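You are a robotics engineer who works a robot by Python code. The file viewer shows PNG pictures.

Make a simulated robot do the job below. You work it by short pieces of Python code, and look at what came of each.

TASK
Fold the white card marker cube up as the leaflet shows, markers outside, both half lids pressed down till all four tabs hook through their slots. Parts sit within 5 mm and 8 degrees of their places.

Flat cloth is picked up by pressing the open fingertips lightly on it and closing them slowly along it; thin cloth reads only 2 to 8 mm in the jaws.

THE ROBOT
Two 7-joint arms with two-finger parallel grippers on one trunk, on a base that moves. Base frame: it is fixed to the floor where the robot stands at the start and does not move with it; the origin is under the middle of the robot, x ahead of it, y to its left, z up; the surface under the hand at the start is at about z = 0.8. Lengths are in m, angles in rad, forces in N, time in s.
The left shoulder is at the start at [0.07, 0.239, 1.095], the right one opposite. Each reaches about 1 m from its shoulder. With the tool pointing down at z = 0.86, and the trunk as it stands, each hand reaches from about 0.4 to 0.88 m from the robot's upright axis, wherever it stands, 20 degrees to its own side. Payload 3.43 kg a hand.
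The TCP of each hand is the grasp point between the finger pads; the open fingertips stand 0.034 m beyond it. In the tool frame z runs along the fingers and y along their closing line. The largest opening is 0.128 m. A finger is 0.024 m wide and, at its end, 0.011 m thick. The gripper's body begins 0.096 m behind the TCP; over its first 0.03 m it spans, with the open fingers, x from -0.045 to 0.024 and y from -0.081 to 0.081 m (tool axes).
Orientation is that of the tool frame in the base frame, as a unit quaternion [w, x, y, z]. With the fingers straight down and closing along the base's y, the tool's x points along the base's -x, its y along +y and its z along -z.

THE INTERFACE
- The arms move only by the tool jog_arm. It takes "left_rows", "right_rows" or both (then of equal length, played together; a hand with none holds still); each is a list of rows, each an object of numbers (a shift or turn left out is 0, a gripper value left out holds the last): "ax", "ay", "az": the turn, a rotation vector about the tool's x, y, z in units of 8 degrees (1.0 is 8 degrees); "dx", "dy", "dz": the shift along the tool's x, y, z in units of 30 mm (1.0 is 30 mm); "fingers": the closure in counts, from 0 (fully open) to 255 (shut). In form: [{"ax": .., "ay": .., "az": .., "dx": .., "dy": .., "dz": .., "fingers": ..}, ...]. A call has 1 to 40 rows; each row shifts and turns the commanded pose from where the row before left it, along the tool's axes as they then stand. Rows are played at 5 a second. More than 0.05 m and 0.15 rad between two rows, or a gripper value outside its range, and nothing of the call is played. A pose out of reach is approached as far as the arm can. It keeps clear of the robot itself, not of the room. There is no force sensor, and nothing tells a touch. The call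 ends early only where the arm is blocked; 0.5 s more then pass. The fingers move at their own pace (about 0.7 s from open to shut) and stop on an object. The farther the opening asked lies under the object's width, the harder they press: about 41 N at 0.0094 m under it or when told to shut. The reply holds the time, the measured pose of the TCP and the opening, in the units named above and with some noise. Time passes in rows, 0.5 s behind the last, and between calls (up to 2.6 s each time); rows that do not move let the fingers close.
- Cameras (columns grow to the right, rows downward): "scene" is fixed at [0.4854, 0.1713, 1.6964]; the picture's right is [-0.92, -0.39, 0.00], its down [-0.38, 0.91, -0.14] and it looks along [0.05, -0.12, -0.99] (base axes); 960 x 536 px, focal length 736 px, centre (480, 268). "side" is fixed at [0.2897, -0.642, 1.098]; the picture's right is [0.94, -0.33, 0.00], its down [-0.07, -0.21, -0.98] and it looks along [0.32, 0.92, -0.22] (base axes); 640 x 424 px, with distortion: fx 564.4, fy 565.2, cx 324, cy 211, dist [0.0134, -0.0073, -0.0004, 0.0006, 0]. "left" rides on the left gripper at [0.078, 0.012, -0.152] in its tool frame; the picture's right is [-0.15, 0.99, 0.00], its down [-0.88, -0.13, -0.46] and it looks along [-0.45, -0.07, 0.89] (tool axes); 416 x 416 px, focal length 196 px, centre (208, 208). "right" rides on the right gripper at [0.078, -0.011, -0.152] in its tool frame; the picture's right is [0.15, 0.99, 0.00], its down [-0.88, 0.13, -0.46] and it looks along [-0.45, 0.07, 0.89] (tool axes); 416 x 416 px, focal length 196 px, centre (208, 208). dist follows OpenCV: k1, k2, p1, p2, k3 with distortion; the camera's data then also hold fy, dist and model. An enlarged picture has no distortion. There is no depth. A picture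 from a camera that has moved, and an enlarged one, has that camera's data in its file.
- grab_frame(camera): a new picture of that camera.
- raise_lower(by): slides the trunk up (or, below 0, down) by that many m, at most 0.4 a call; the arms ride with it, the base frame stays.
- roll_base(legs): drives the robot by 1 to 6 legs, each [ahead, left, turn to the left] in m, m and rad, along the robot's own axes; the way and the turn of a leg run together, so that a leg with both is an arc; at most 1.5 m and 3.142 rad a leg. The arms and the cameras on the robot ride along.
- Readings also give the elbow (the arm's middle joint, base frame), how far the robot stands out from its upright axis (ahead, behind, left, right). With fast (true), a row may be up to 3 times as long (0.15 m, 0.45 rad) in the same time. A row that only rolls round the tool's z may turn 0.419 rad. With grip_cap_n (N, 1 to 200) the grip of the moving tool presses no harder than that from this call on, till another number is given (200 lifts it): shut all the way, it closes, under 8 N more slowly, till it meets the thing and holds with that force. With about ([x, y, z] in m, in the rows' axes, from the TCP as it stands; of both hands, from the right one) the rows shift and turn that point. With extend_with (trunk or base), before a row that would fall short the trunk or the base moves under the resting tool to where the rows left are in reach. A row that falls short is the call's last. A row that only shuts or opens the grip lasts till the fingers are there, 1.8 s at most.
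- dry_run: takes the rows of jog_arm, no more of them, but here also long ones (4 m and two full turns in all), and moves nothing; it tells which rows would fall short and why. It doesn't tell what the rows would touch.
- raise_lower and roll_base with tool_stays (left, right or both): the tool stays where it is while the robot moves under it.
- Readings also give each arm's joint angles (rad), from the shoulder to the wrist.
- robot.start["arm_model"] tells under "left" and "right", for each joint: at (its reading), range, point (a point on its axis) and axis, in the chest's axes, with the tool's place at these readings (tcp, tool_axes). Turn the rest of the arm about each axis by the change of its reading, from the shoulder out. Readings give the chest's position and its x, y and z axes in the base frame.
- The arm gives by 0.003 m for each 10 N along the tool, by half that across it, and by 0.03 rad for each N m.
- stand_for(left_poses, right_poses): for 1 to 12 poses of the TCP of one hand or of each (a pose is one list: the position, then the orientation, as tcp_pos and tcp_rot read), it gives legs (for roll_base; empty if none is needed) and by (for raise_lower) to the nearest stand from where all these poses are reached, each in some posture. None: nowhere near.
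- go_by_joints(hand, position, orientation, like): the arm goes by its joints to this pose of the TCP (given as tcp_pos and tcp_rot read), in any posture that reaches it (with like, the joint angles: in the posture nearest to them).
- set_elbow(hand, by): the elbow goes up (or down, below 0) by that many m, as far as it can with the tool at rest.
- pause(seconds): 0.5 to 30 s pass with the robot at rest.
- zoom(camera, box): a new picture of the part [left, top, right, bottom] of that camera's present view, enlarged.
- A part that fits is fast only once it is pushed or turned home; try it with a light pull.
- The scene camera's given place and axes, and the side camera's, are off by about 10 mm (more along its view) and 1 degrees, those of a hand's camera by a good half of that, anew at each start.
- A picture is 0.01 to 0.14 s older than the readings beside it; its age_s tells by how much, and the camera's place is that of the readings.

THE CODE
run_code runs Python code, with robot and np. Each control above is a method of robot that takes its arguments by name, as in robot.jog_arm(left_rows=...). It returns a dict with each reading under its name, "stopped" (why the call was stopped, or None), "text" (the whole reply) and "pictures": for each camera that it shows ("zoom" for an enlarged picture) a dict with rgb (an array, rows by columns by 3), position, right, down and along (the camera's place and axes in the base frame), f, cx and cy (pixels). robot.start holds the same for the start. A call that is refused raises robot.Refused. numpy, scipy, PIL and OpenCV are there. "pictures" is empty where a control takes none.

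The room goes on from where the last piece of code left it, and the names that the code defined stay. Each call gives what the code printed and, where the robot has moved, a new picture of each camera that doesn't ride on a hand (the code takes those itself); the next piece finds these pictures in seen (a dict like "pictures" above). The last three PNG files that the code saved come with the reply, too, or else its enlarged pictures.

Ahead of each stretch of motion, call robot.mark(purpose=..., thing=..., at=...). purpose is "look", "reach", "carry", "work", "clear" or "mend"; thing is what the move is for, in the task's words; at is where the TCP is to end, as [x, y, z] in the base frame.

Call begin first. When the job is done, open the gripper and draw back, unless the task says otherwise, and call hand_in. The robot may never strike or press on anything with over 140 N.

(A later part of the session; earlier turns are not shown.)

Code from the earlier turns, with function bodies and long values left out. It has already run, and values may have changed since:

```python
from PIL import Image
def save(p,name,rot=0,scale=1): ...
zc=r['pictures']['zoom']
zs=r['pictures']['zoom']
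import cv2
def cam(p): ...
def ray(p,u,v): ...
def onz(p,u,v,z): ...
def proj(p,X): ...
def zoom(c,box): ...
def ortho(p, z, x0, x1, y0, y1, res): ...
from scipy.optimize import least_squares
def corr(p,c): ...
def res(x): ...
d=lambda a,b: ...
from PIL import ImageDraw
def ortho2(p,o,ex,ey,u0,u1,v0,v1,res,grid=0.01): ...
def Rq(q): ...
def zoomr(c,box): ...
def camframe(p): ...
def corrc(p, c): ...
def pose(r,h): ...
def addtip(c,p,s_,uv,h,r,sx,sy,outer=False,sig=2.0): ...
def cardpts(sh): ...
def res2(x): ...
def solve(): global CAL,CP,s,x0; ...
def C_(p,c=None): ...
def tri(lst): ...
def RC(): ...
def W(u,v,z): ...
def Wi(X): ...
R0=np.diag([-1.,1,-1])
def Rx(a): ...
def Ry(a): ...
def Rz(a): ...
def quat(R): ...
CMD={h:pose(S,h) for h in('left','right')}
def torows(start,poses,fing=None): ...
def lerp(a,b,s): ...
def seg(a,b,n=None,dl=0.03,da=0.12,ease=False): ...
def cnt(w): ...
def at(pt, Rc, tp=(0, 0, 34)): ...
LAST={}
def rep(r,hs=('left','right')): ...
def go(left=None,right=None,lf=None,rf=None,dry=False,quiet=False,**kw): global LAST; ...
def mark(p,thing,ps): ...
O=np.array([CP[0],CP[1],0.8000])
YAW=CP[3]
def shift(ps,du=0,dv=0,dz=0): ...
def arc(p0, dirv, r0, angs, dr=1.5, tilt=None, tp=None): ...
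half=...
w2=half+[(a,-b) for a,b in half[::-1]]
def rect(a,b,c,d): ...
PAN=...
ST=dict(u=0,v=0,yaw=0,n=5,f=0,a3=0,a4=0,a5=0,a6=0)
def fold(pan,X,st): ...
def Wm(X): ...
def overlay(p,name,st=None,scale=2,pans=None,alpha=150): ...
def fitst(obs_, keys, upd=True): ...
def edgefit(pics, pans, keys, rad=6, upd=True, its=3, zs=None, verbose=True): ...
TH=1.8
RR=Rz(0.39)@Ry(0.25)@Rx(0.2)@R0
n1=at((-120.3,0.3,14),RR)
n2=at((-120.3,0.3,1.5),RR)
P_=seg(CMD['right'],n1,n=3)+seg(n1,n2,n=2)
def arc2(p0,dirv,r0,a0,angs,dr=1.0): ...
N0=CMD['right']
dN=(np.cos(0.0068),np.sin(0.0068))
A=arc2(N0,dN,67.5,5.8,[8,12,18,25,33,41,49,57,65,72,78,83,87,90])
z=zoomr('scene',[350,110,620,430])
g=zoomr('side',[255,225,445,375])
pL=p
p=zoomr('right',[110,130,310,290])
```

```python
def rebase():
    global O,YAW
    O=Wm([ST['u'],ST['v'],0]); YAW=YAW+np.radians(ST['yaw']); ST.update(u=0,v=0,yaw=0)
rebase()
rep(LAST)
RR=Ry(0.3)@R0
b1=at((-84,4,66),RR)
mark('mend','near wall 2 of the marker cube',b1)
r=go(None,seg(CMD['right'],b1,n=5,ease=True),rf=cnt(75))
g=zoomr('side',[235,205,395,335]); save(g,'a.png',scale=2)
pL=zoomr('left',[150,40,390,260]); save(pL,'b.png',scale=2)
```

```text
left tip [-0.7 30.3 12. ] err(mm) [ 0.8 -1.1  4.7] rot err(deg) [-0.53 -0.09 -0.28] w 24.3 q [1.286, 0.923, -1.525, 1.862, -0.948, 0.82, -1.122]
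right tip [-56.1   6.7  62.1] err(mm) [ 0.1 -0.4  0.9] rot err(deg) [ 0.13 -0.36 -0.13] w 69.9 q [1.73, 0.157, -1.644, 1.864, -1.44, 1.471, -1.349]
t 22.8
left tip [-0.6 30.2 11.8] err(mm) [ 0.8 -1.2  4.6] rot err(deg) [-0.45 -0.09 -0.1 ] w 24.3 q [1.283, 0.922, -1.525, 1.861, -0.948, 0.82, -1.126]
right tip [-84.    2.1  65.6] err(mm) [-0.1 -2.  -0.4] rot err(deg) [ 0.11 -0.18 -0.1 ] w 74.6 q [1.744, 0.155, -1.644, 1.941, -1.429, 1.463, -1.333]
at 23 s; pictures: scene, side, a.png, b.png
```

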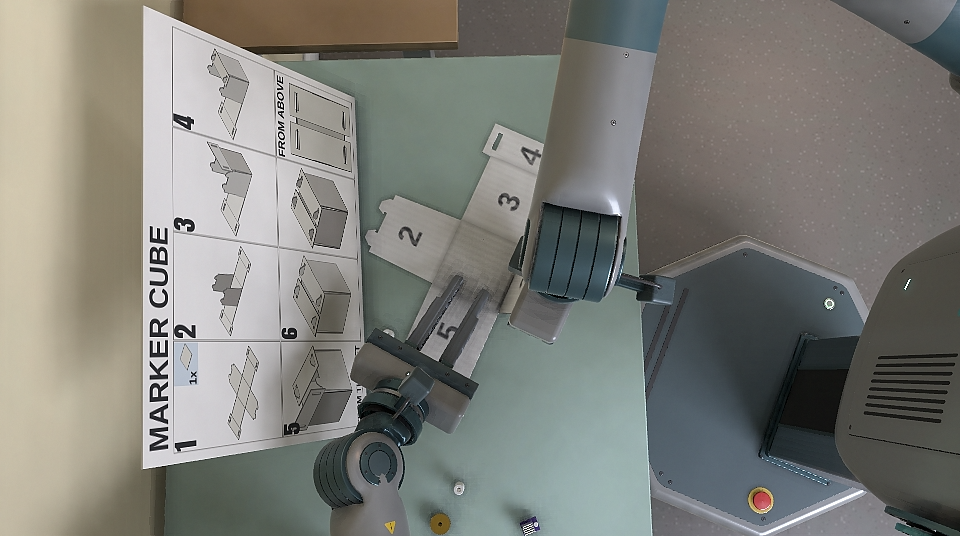

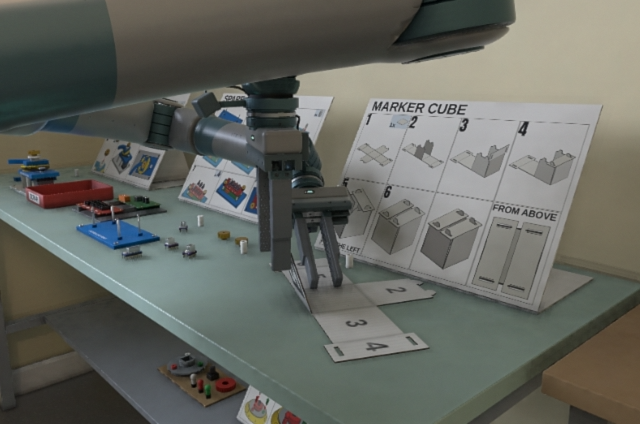

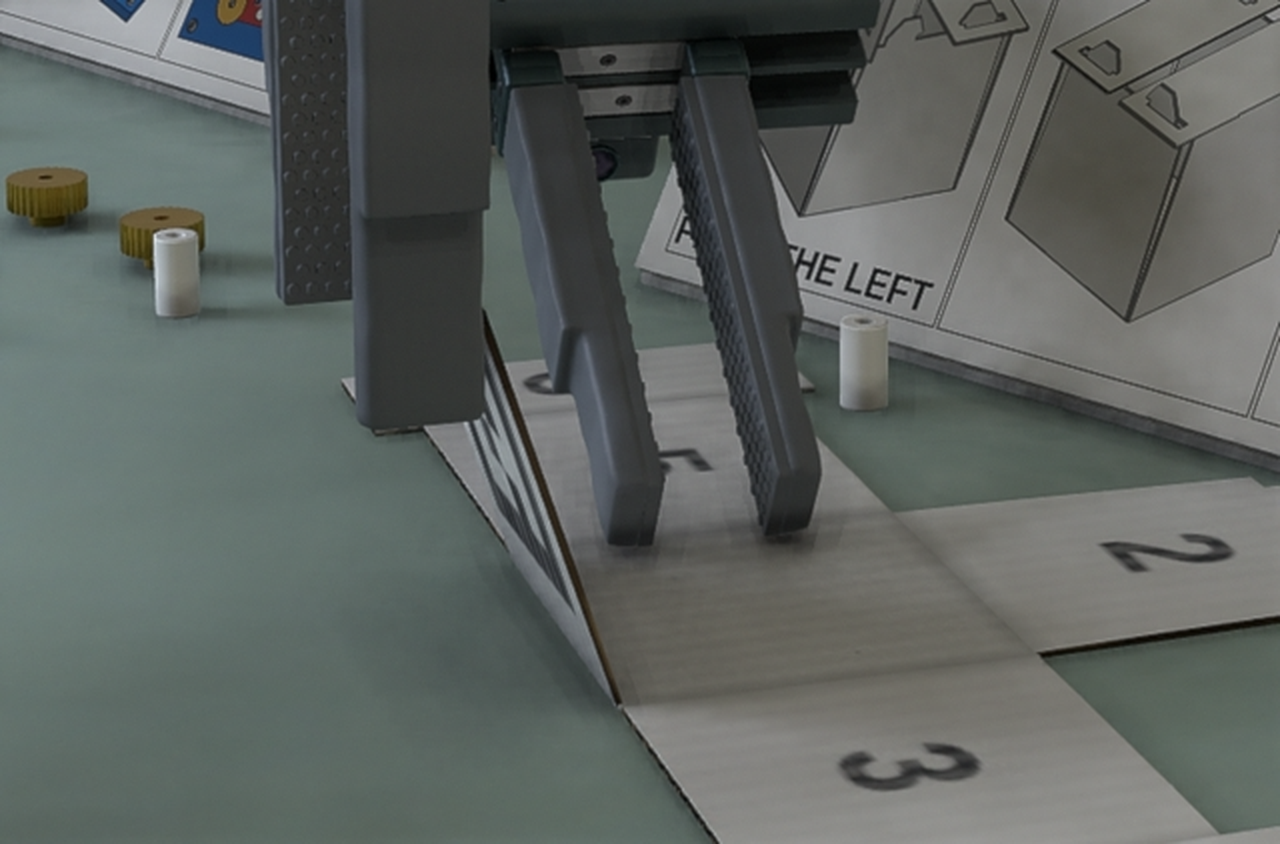

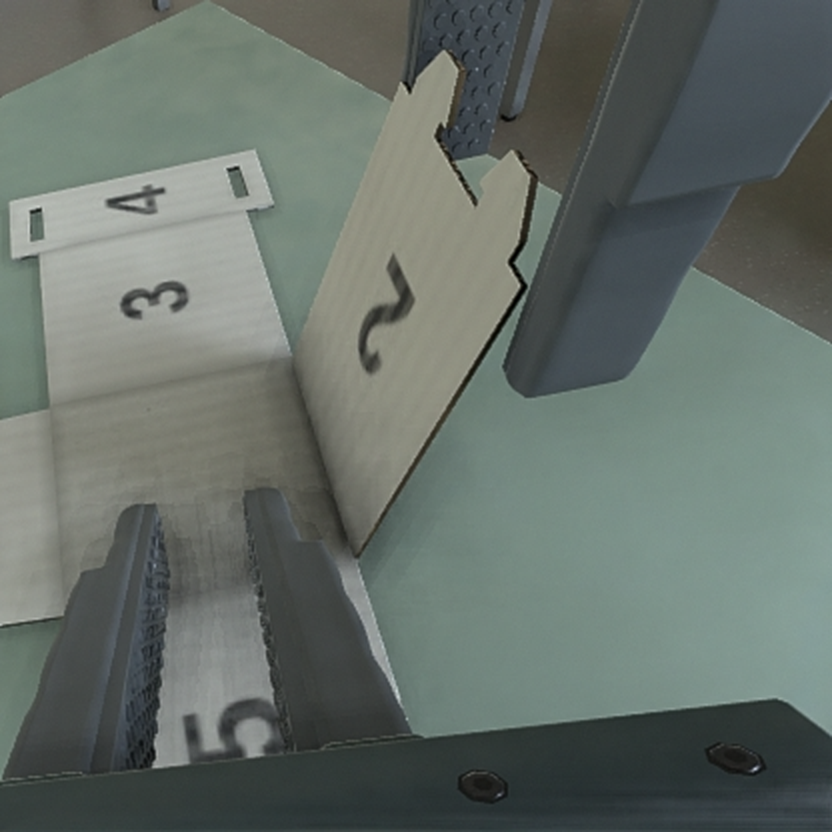

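```python
def upush(a,zc): return -45+(zc-0.9)*np.tan(np.radians(a-90))-0.9/np.cos(np.radians(a-90))-12
P_=[at((-82,2,66.5),Rz(2.5)@RR),at((-77,1.5,66.5),Rz(2.5)@RR),at((-70,1.5,66.5),Rz(1.5)@RR),at((-62,1.5,66.5),RR),at((-54,1.5,66.5),RR),at((-47,1.5,66.5),RR),at((-41,1.5,66.5),RR),at((-38,1.5,66.5),RR),at((upush(108,66),1.5,66.5),RR)]
F=[cnt(w) for w in(72,68,68,68,68,58,48,44,44)]
go(None,P_,dry=True)
mark('work','near wall 2 of the marker cube',P_[-1])
r=go(None,P_,rf=F)
g=zoomr('side',[255,205,395,325]); 
pL=zoomr('left',[110,10,330,260]); ST['n']=108
overlay(g,'a.png',pans=['n','base']); overlay(pL,'b.png')
```

```text
9 rows: every row is in reach
t 25.4
left tip [-0.7 30.2 11.9] err(mm) [ 0.8 -1.2  4.6] rot err(deg) [-0.53 -0.09 -0.28] w 24.3 q [1.283, 0.922, -1.525, 1.861, -0.948, 0.82, -1.126]
right tip [-36.3   0.8  67.1] err(mm) [ 0.5 -0.7  0.6] rot err(deg) [-0.   -0.07  0.25] w 45.4 q [1.73, 0.168, -1.646, 1.812, -1.429, 1.487, -1.477]
at 25 s; pictures: scene, side, a.png, b.png
```

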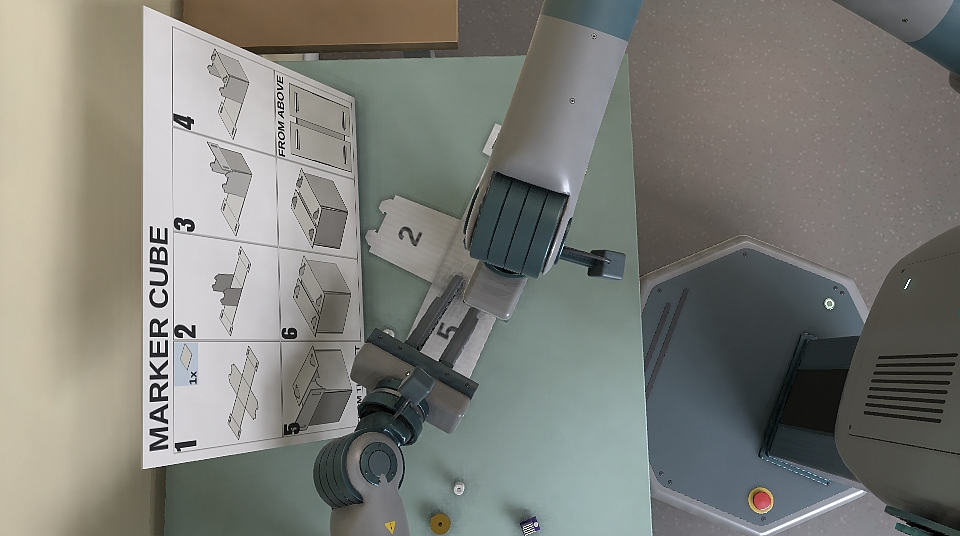

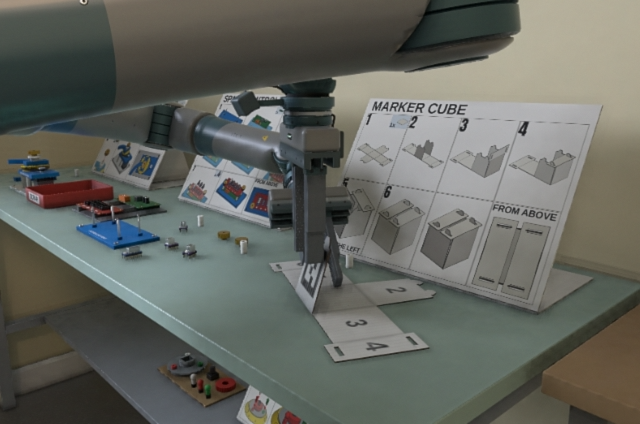

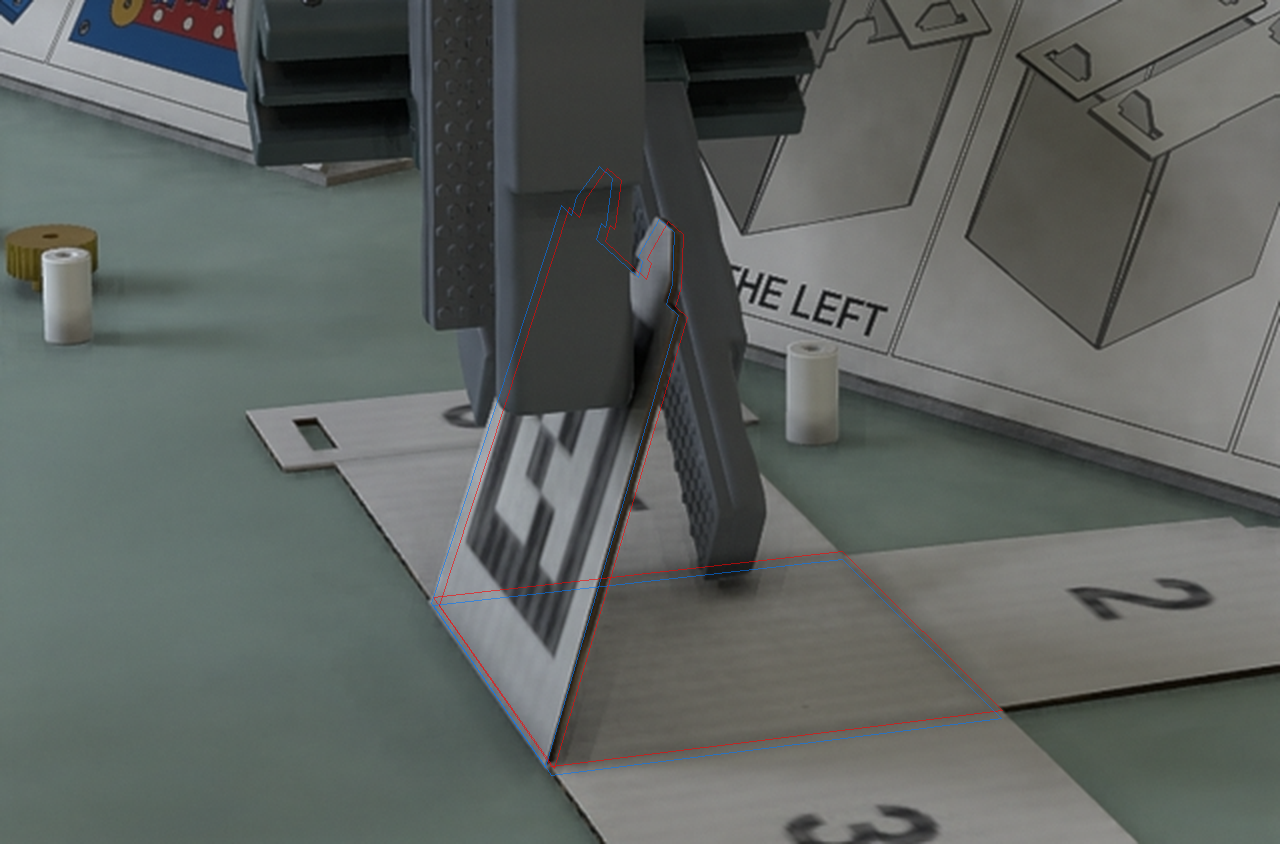

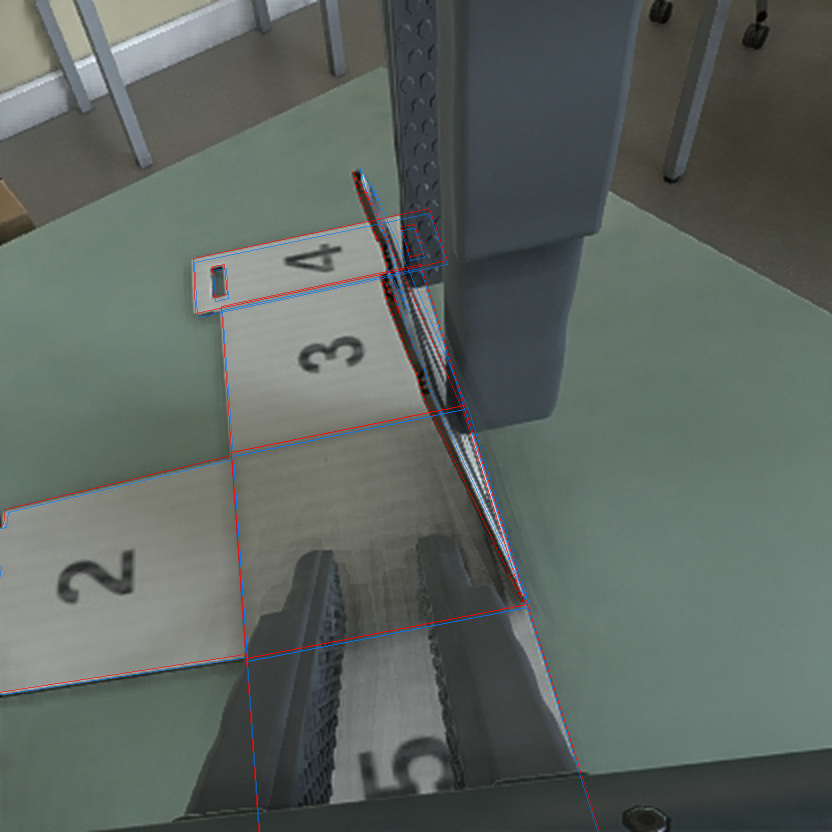

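```python
b=at((-80,1.5,67),RR)
mark('work','near wall 2 of the marker cube',b)
r=go(None,seg(CMD['right'],b,n=5,ease=True))
g=zoomr('side',[255,205,395,325]); 
pL=zoomr('left',[150,20,370,260]); ST['n']=85
overlay(g,'a.png',pans=['n','base']); overlay(pL,'b.png')
```

```text
t 27.0
left tip [-0.6 30.3 11.8] err(mm) [ 0.8 -1.1  4.6] rot err(deg) [-0.45 -0.09 -0.1 ] w 24.3 q [1.283, 0.922, -1.525, 1.861, -0.948, 0.82, -1.126]
right tip [-80.2   1.   67. ] err(mm) [-0.3 -0.5  0. ] rot err(deg) [-0.12 -0.19  0.13] w 45.7 q [1.738, 0.159, -1.635, 1.932, -1.429, 1.478, -1.347]
at 27 s; pictures: scene, side, a.png, b.png
```

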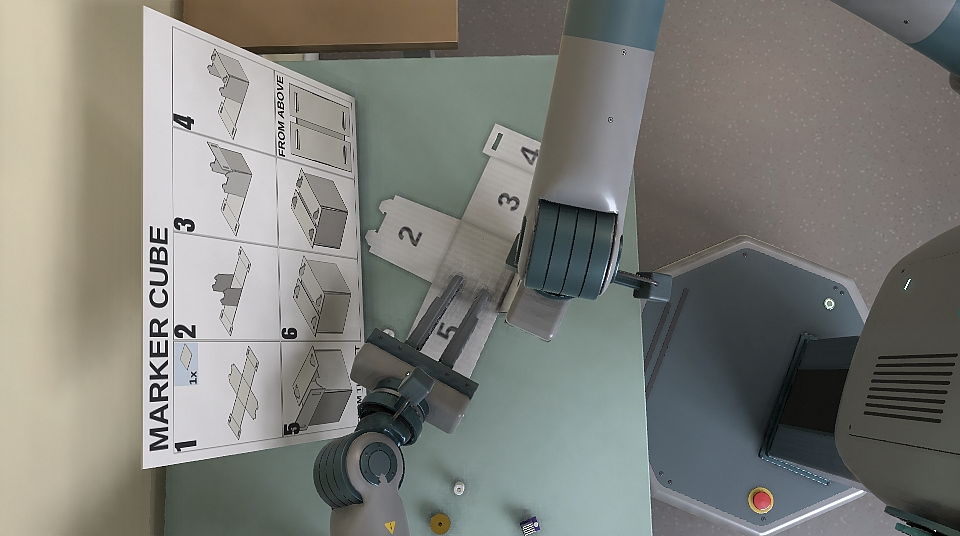

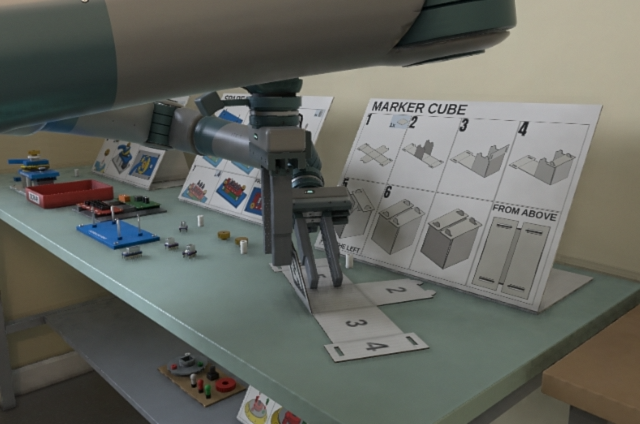

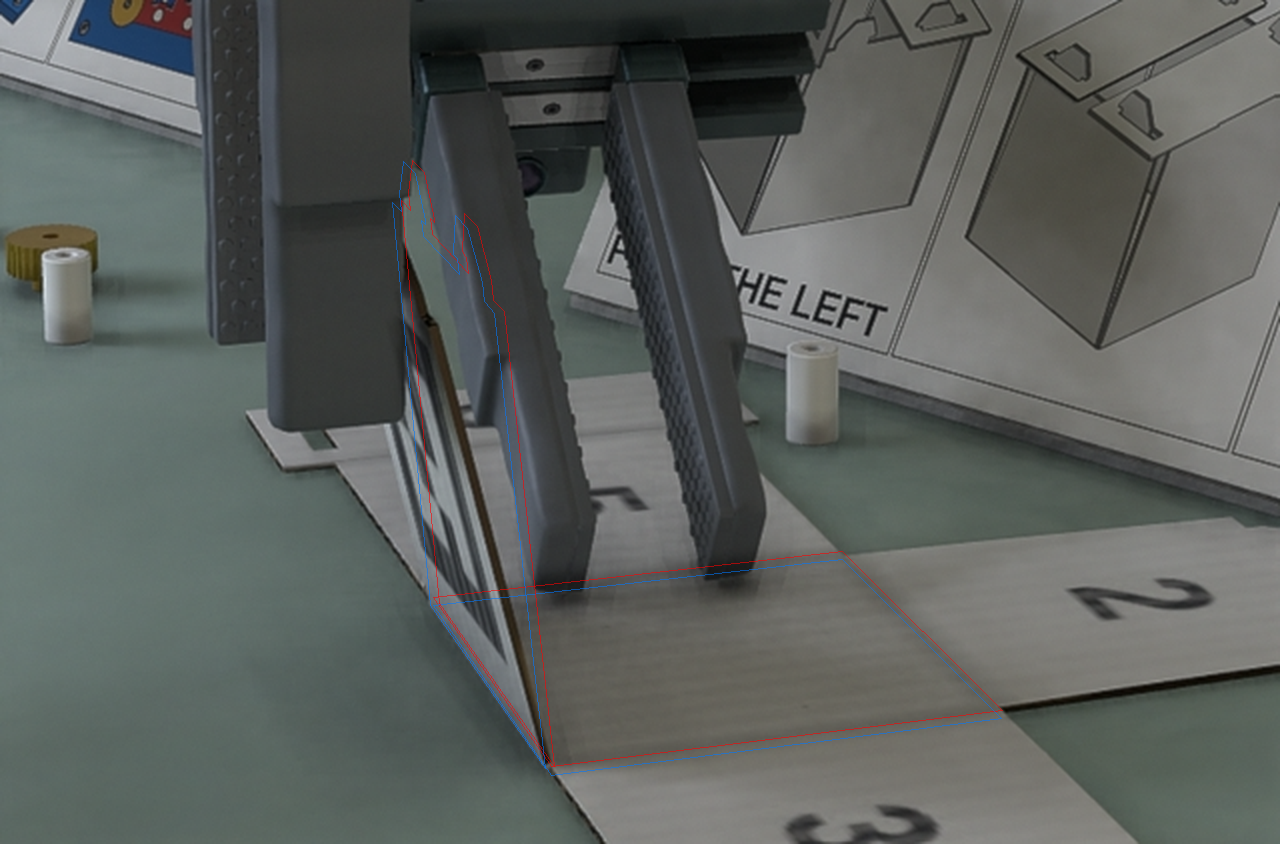

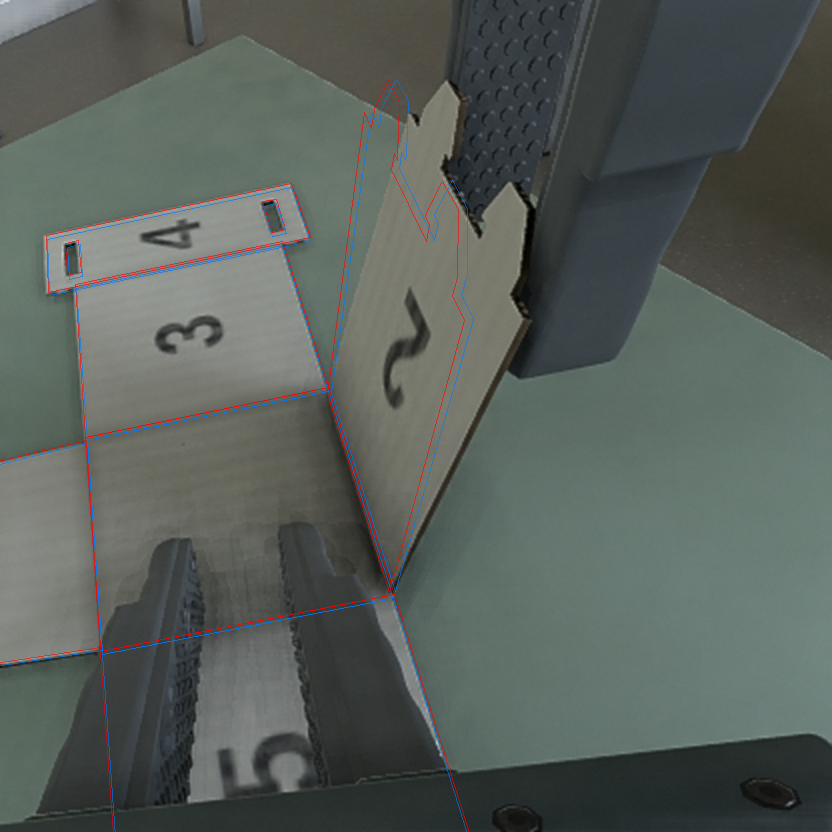

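```python
fitst([(pL,2,(411,115),'n',(-133.4,-39.3,TH)),(pL,2,(524,320),'n',(-133.4,39.3,TH))],['n'])
b=at((-112,1.5,67),RR)
mark('work','near wall 2 of the marker cube',b)
r=go(None,seg(CMD['right'],b,n=4,ease=True))
g=zoomr('side',[235,205,395,325]); 
pL=zoomr('left',[170,20,400,260]); ST['n']=70
overlay(g,'a.png',pans=['n','base']); overlay(pL,'b.png')
```

```text
{'n': np.float64(77.29)} res [ 0.1 -2.1 -0.  -2.2]
t 28.7
left tip [-0.6 30.3 11.8] err(mm) [ 0.8 -1.1  4.6] rot err(deg) [-0.45 -0.09 -0.1 ] w 24.3 q [1.286, 0.922, -1.525, 1.861, -0.948, 0.82, -1.124]
right tip [-111.8    1.    66.3] err(mm) [ 0.1 -0.3 -0.7] rot err(deg) [-0.23 -0.07  0.13] w 45.8 q [1.758, 0.143, -1.639, 2.016, -1.422, 1.457, -1.251]
at 29 s; pictures: scene, side, a.png, b.png
```

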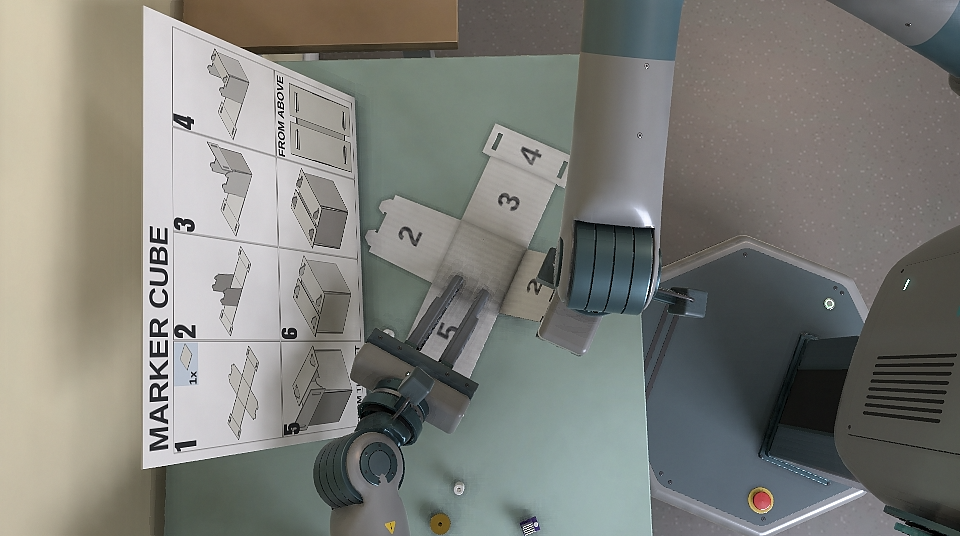

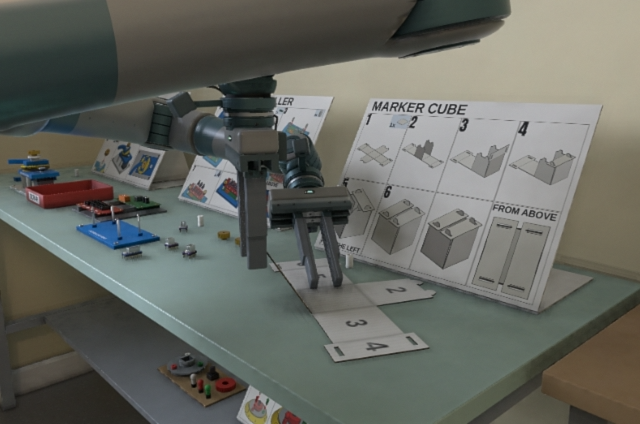

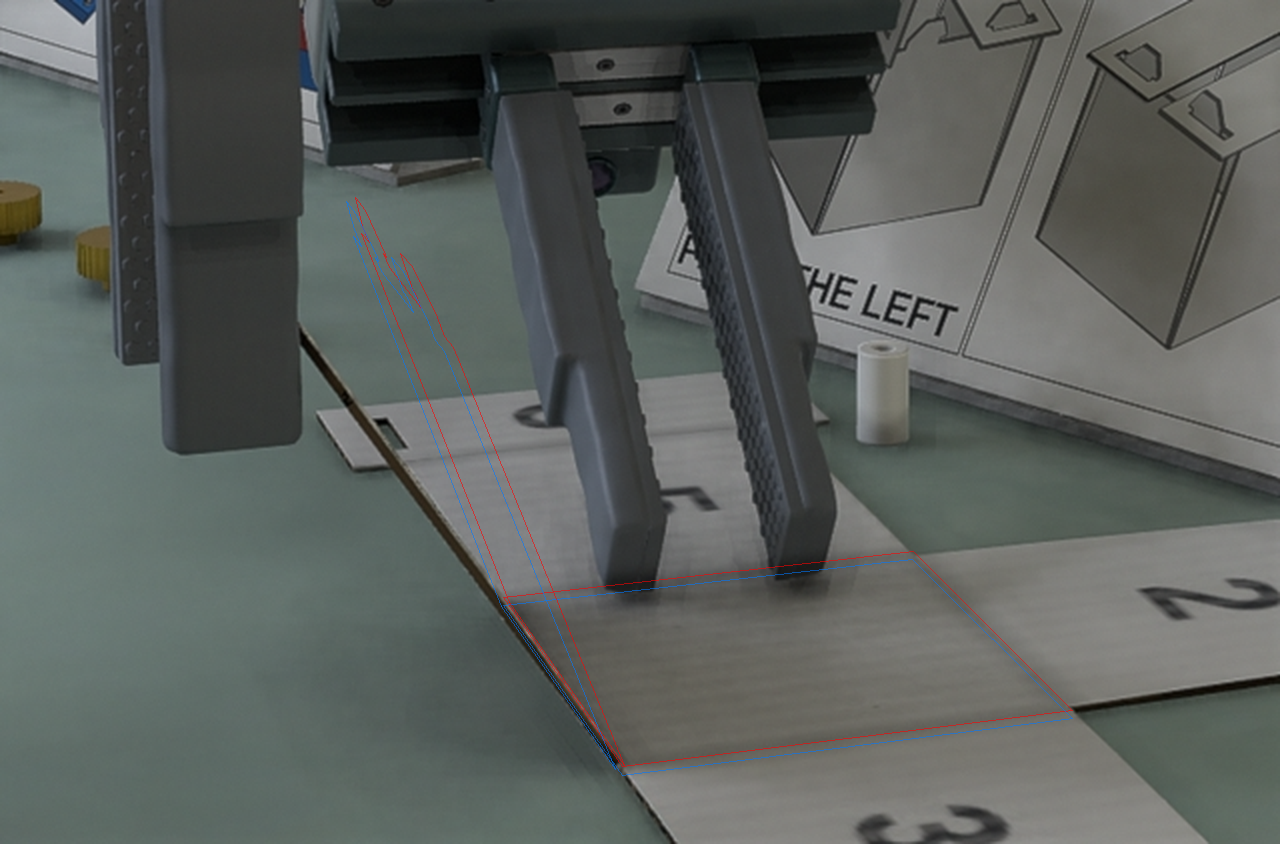

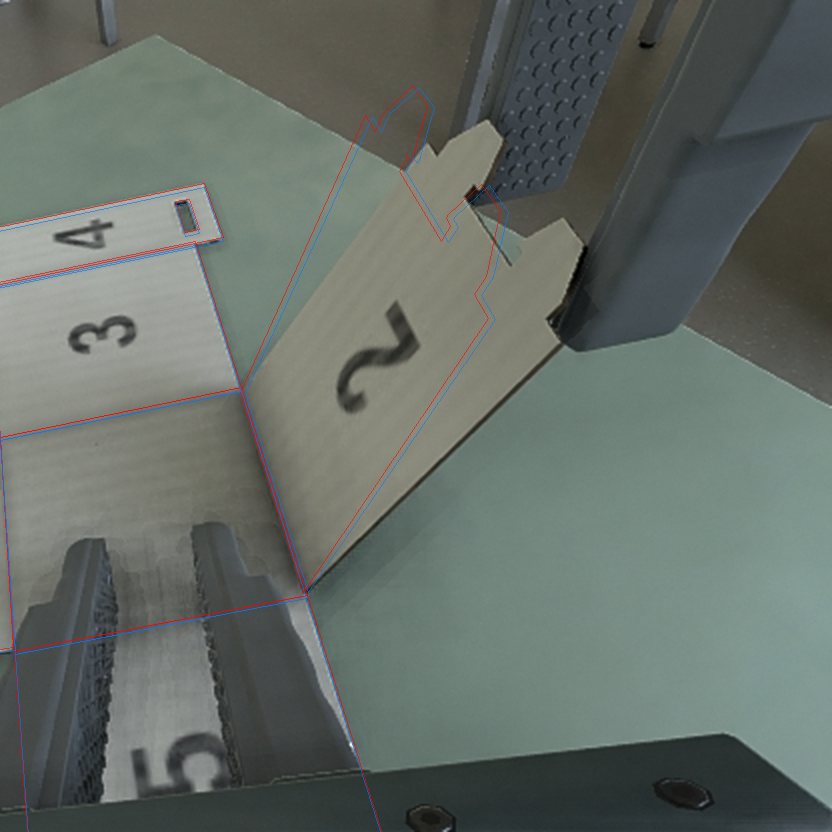

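```python
fitst([(pL,2,(428,143),'n',(-133.4,-39.3,TH)),(pL,2,(560,343),'n',(-133.4,39.3,TH))],['n'])
P_=[at((u,1.5,z),RR) for u,z in((-116,63),(-124,55),(-133,45),(-141,35),(-146,28),(-148,25))]
mark('work','near wall 2 of the marker cube',P_[-1])
r=go(None,P_)
g=zoomr('side',[215,215,385,335]); 
pL=zoomr('left',[190,40,416,260]); ST['n']=45
overlay(g,'a.png',pans=['n','base']); overlay(pL,'b.png')
```

```text
{'n': np.float64(56.88)} res [ 0.7 -1.3  1.1 -2.1]
t 30.4
left tip [-0.5 30.3 11.8] err(mm) [ 0.9 -1.1  4.6] rot err(deg) [-0.45 -0.09 -0.1 ] w 24.3 q [1.286, 0.922, -1.525, 1.861, -0.948, 0.82, -1.124]
right tip [-147.6   -0.3   24.5] err(mm) [ 0.4 -1.6 -0.5] rot err(deg) [-0.35 -0.08  0.25] w 45.8 q [1.702, 0.11, -1.691, 2.105, -1.511, 1.419, -1.127]
at 30 s; pictures: scene, side, a.png, b.png
```

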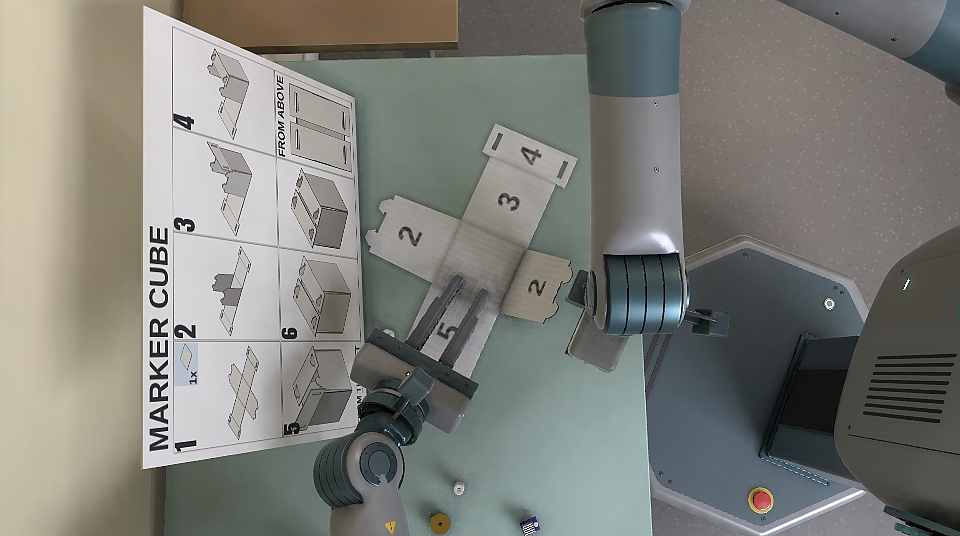

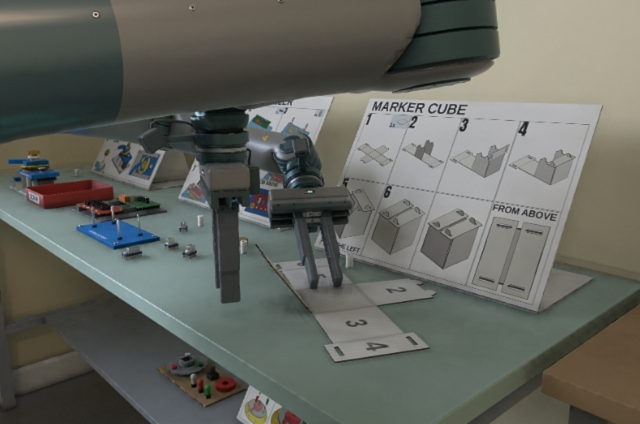

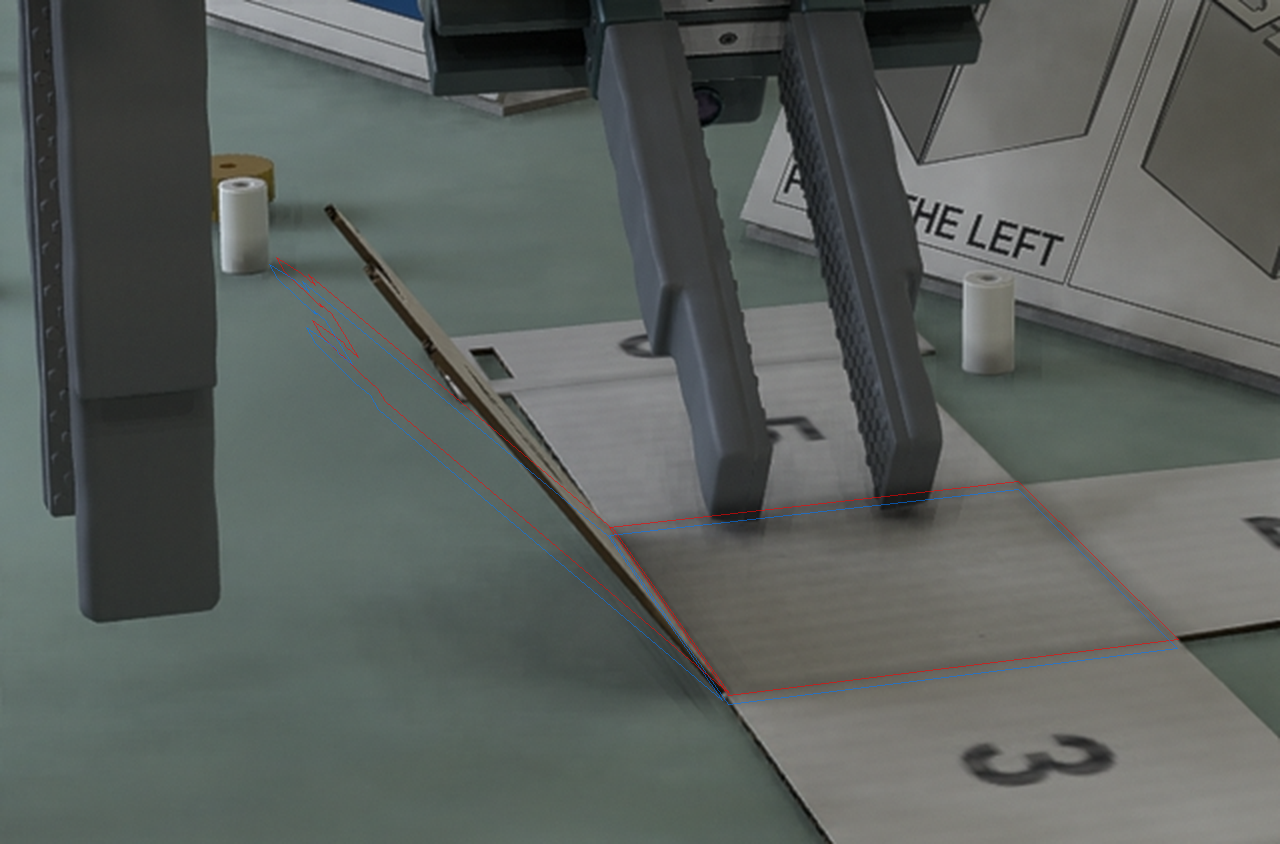

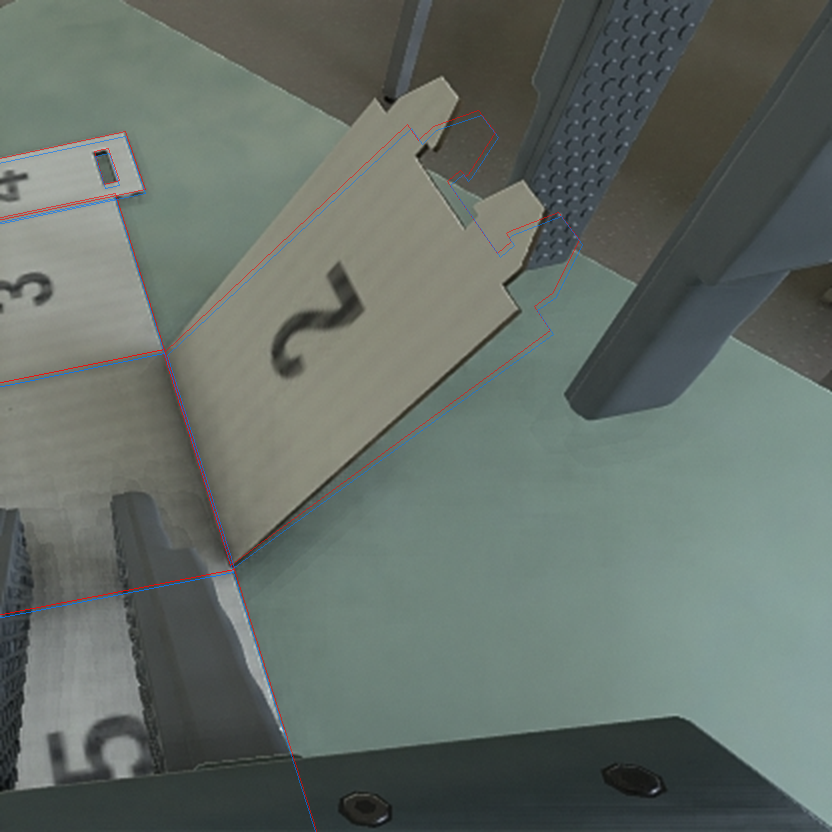

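```python
fitst([(pL,2,(375,98),'n',(-133.4,-39.3,TH)),(pL,2,(517,310),'n',(-133.4,39.3,TH))],['n'])
z=zoomr('scene',[470,220,610,350]); edgefit([z],['n'],['n'],upd=False); overlay(z,'a.png',scale=1.5)
```

```text
{'n': np.float64(53.67)} res [ 1.3 -1.3  1.2 -2.5]
{'n': np.float64(53.5)} 84 inl 0.56
at 30 s; pictures: a.png
```

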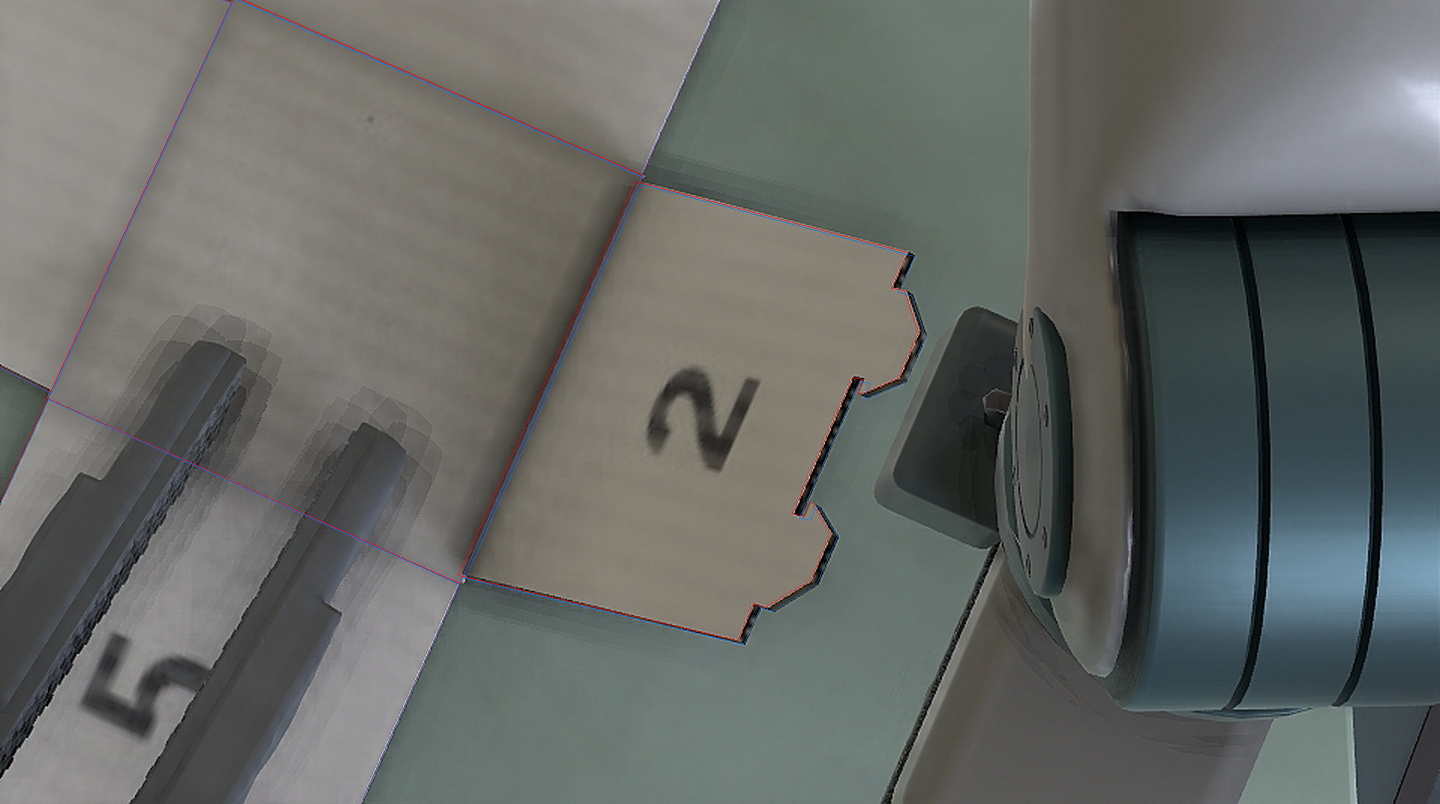

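```python
pts=[(-143,32),(-132,48),(-120,60),(-105,64),(-88,66),(-70,66),(-53,65),(-39,63),(-30,61),(upush(120,60)-1.2,60),(upush(120,60)-0.4,60)]
P_=[at((u,1,z),RR) for u,z in pts]
back=[at((u,1,z),RR) for u,z in((-29,61),(-42,64),(-60,68),(-80,72),(-98,76),(-110,82),(-116,92),(-114,106),(-100,116))]
go(None,P_+back,dry=True)
mark('work','near wall 2 of the marker cube',P_[-1])
r=go(None,P_)
g=zoomr('side',[255,205,395,325]); ST['n']=120; overlay(g,'a.png',pans=['n','base'])
mark('clear','near wall 2 of the marker cube',back[-1])
r=go(None,back)
g=zoomr('side',[235,205,395,335]); 
pL=zoomr('left',[190,40,416,260]); ST['n']=60
overlay(g,'b.png',pans=['n','base']); overlay(pL,'c.png')
```

```text
20 rows: every row is in reach
t 33.0
left tip [-0.6 30.2 11.9] err(mm) [ 0.9 -1.2  4.6] rot err(deg) [-0.53 -0.09 -0.28] w 24.3 q [1.283, 0.922, -1.525, 1.861, -0.948, 0.819, -1.127]
right tip [-24.9  -0.2  59.9] err(mm) [-0.7 -1.2 -0.1] rot err(deg) [-0.   -0.19  0.02] w 46.3 q [1.719, 0.168, -1.655, 1.78, -1.443, 1.482, -1.508]
t 35.9
left tip [-0.5 30.2 11.8] err(mm) [ 0.9 -1.2  4.6] rot err(deg) [-0.45 -0.09 -0.1 ] w 24.3 q [1.286, 0.923, -1.525, 1.862, -0.948, 0.82, -1.124]
right tip [-100.3   -1.2  114.8] err(mm) [-0.3 -2.4 -1.2] rot err(deg) [0.22 0.05 0.13] w 44.7 q [1.815, 0.162, -1.569, 1.965, -1.332, 1.513, -1.311]
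at 36 s; pictures: scene, side, a.png, b.png, c.png
```

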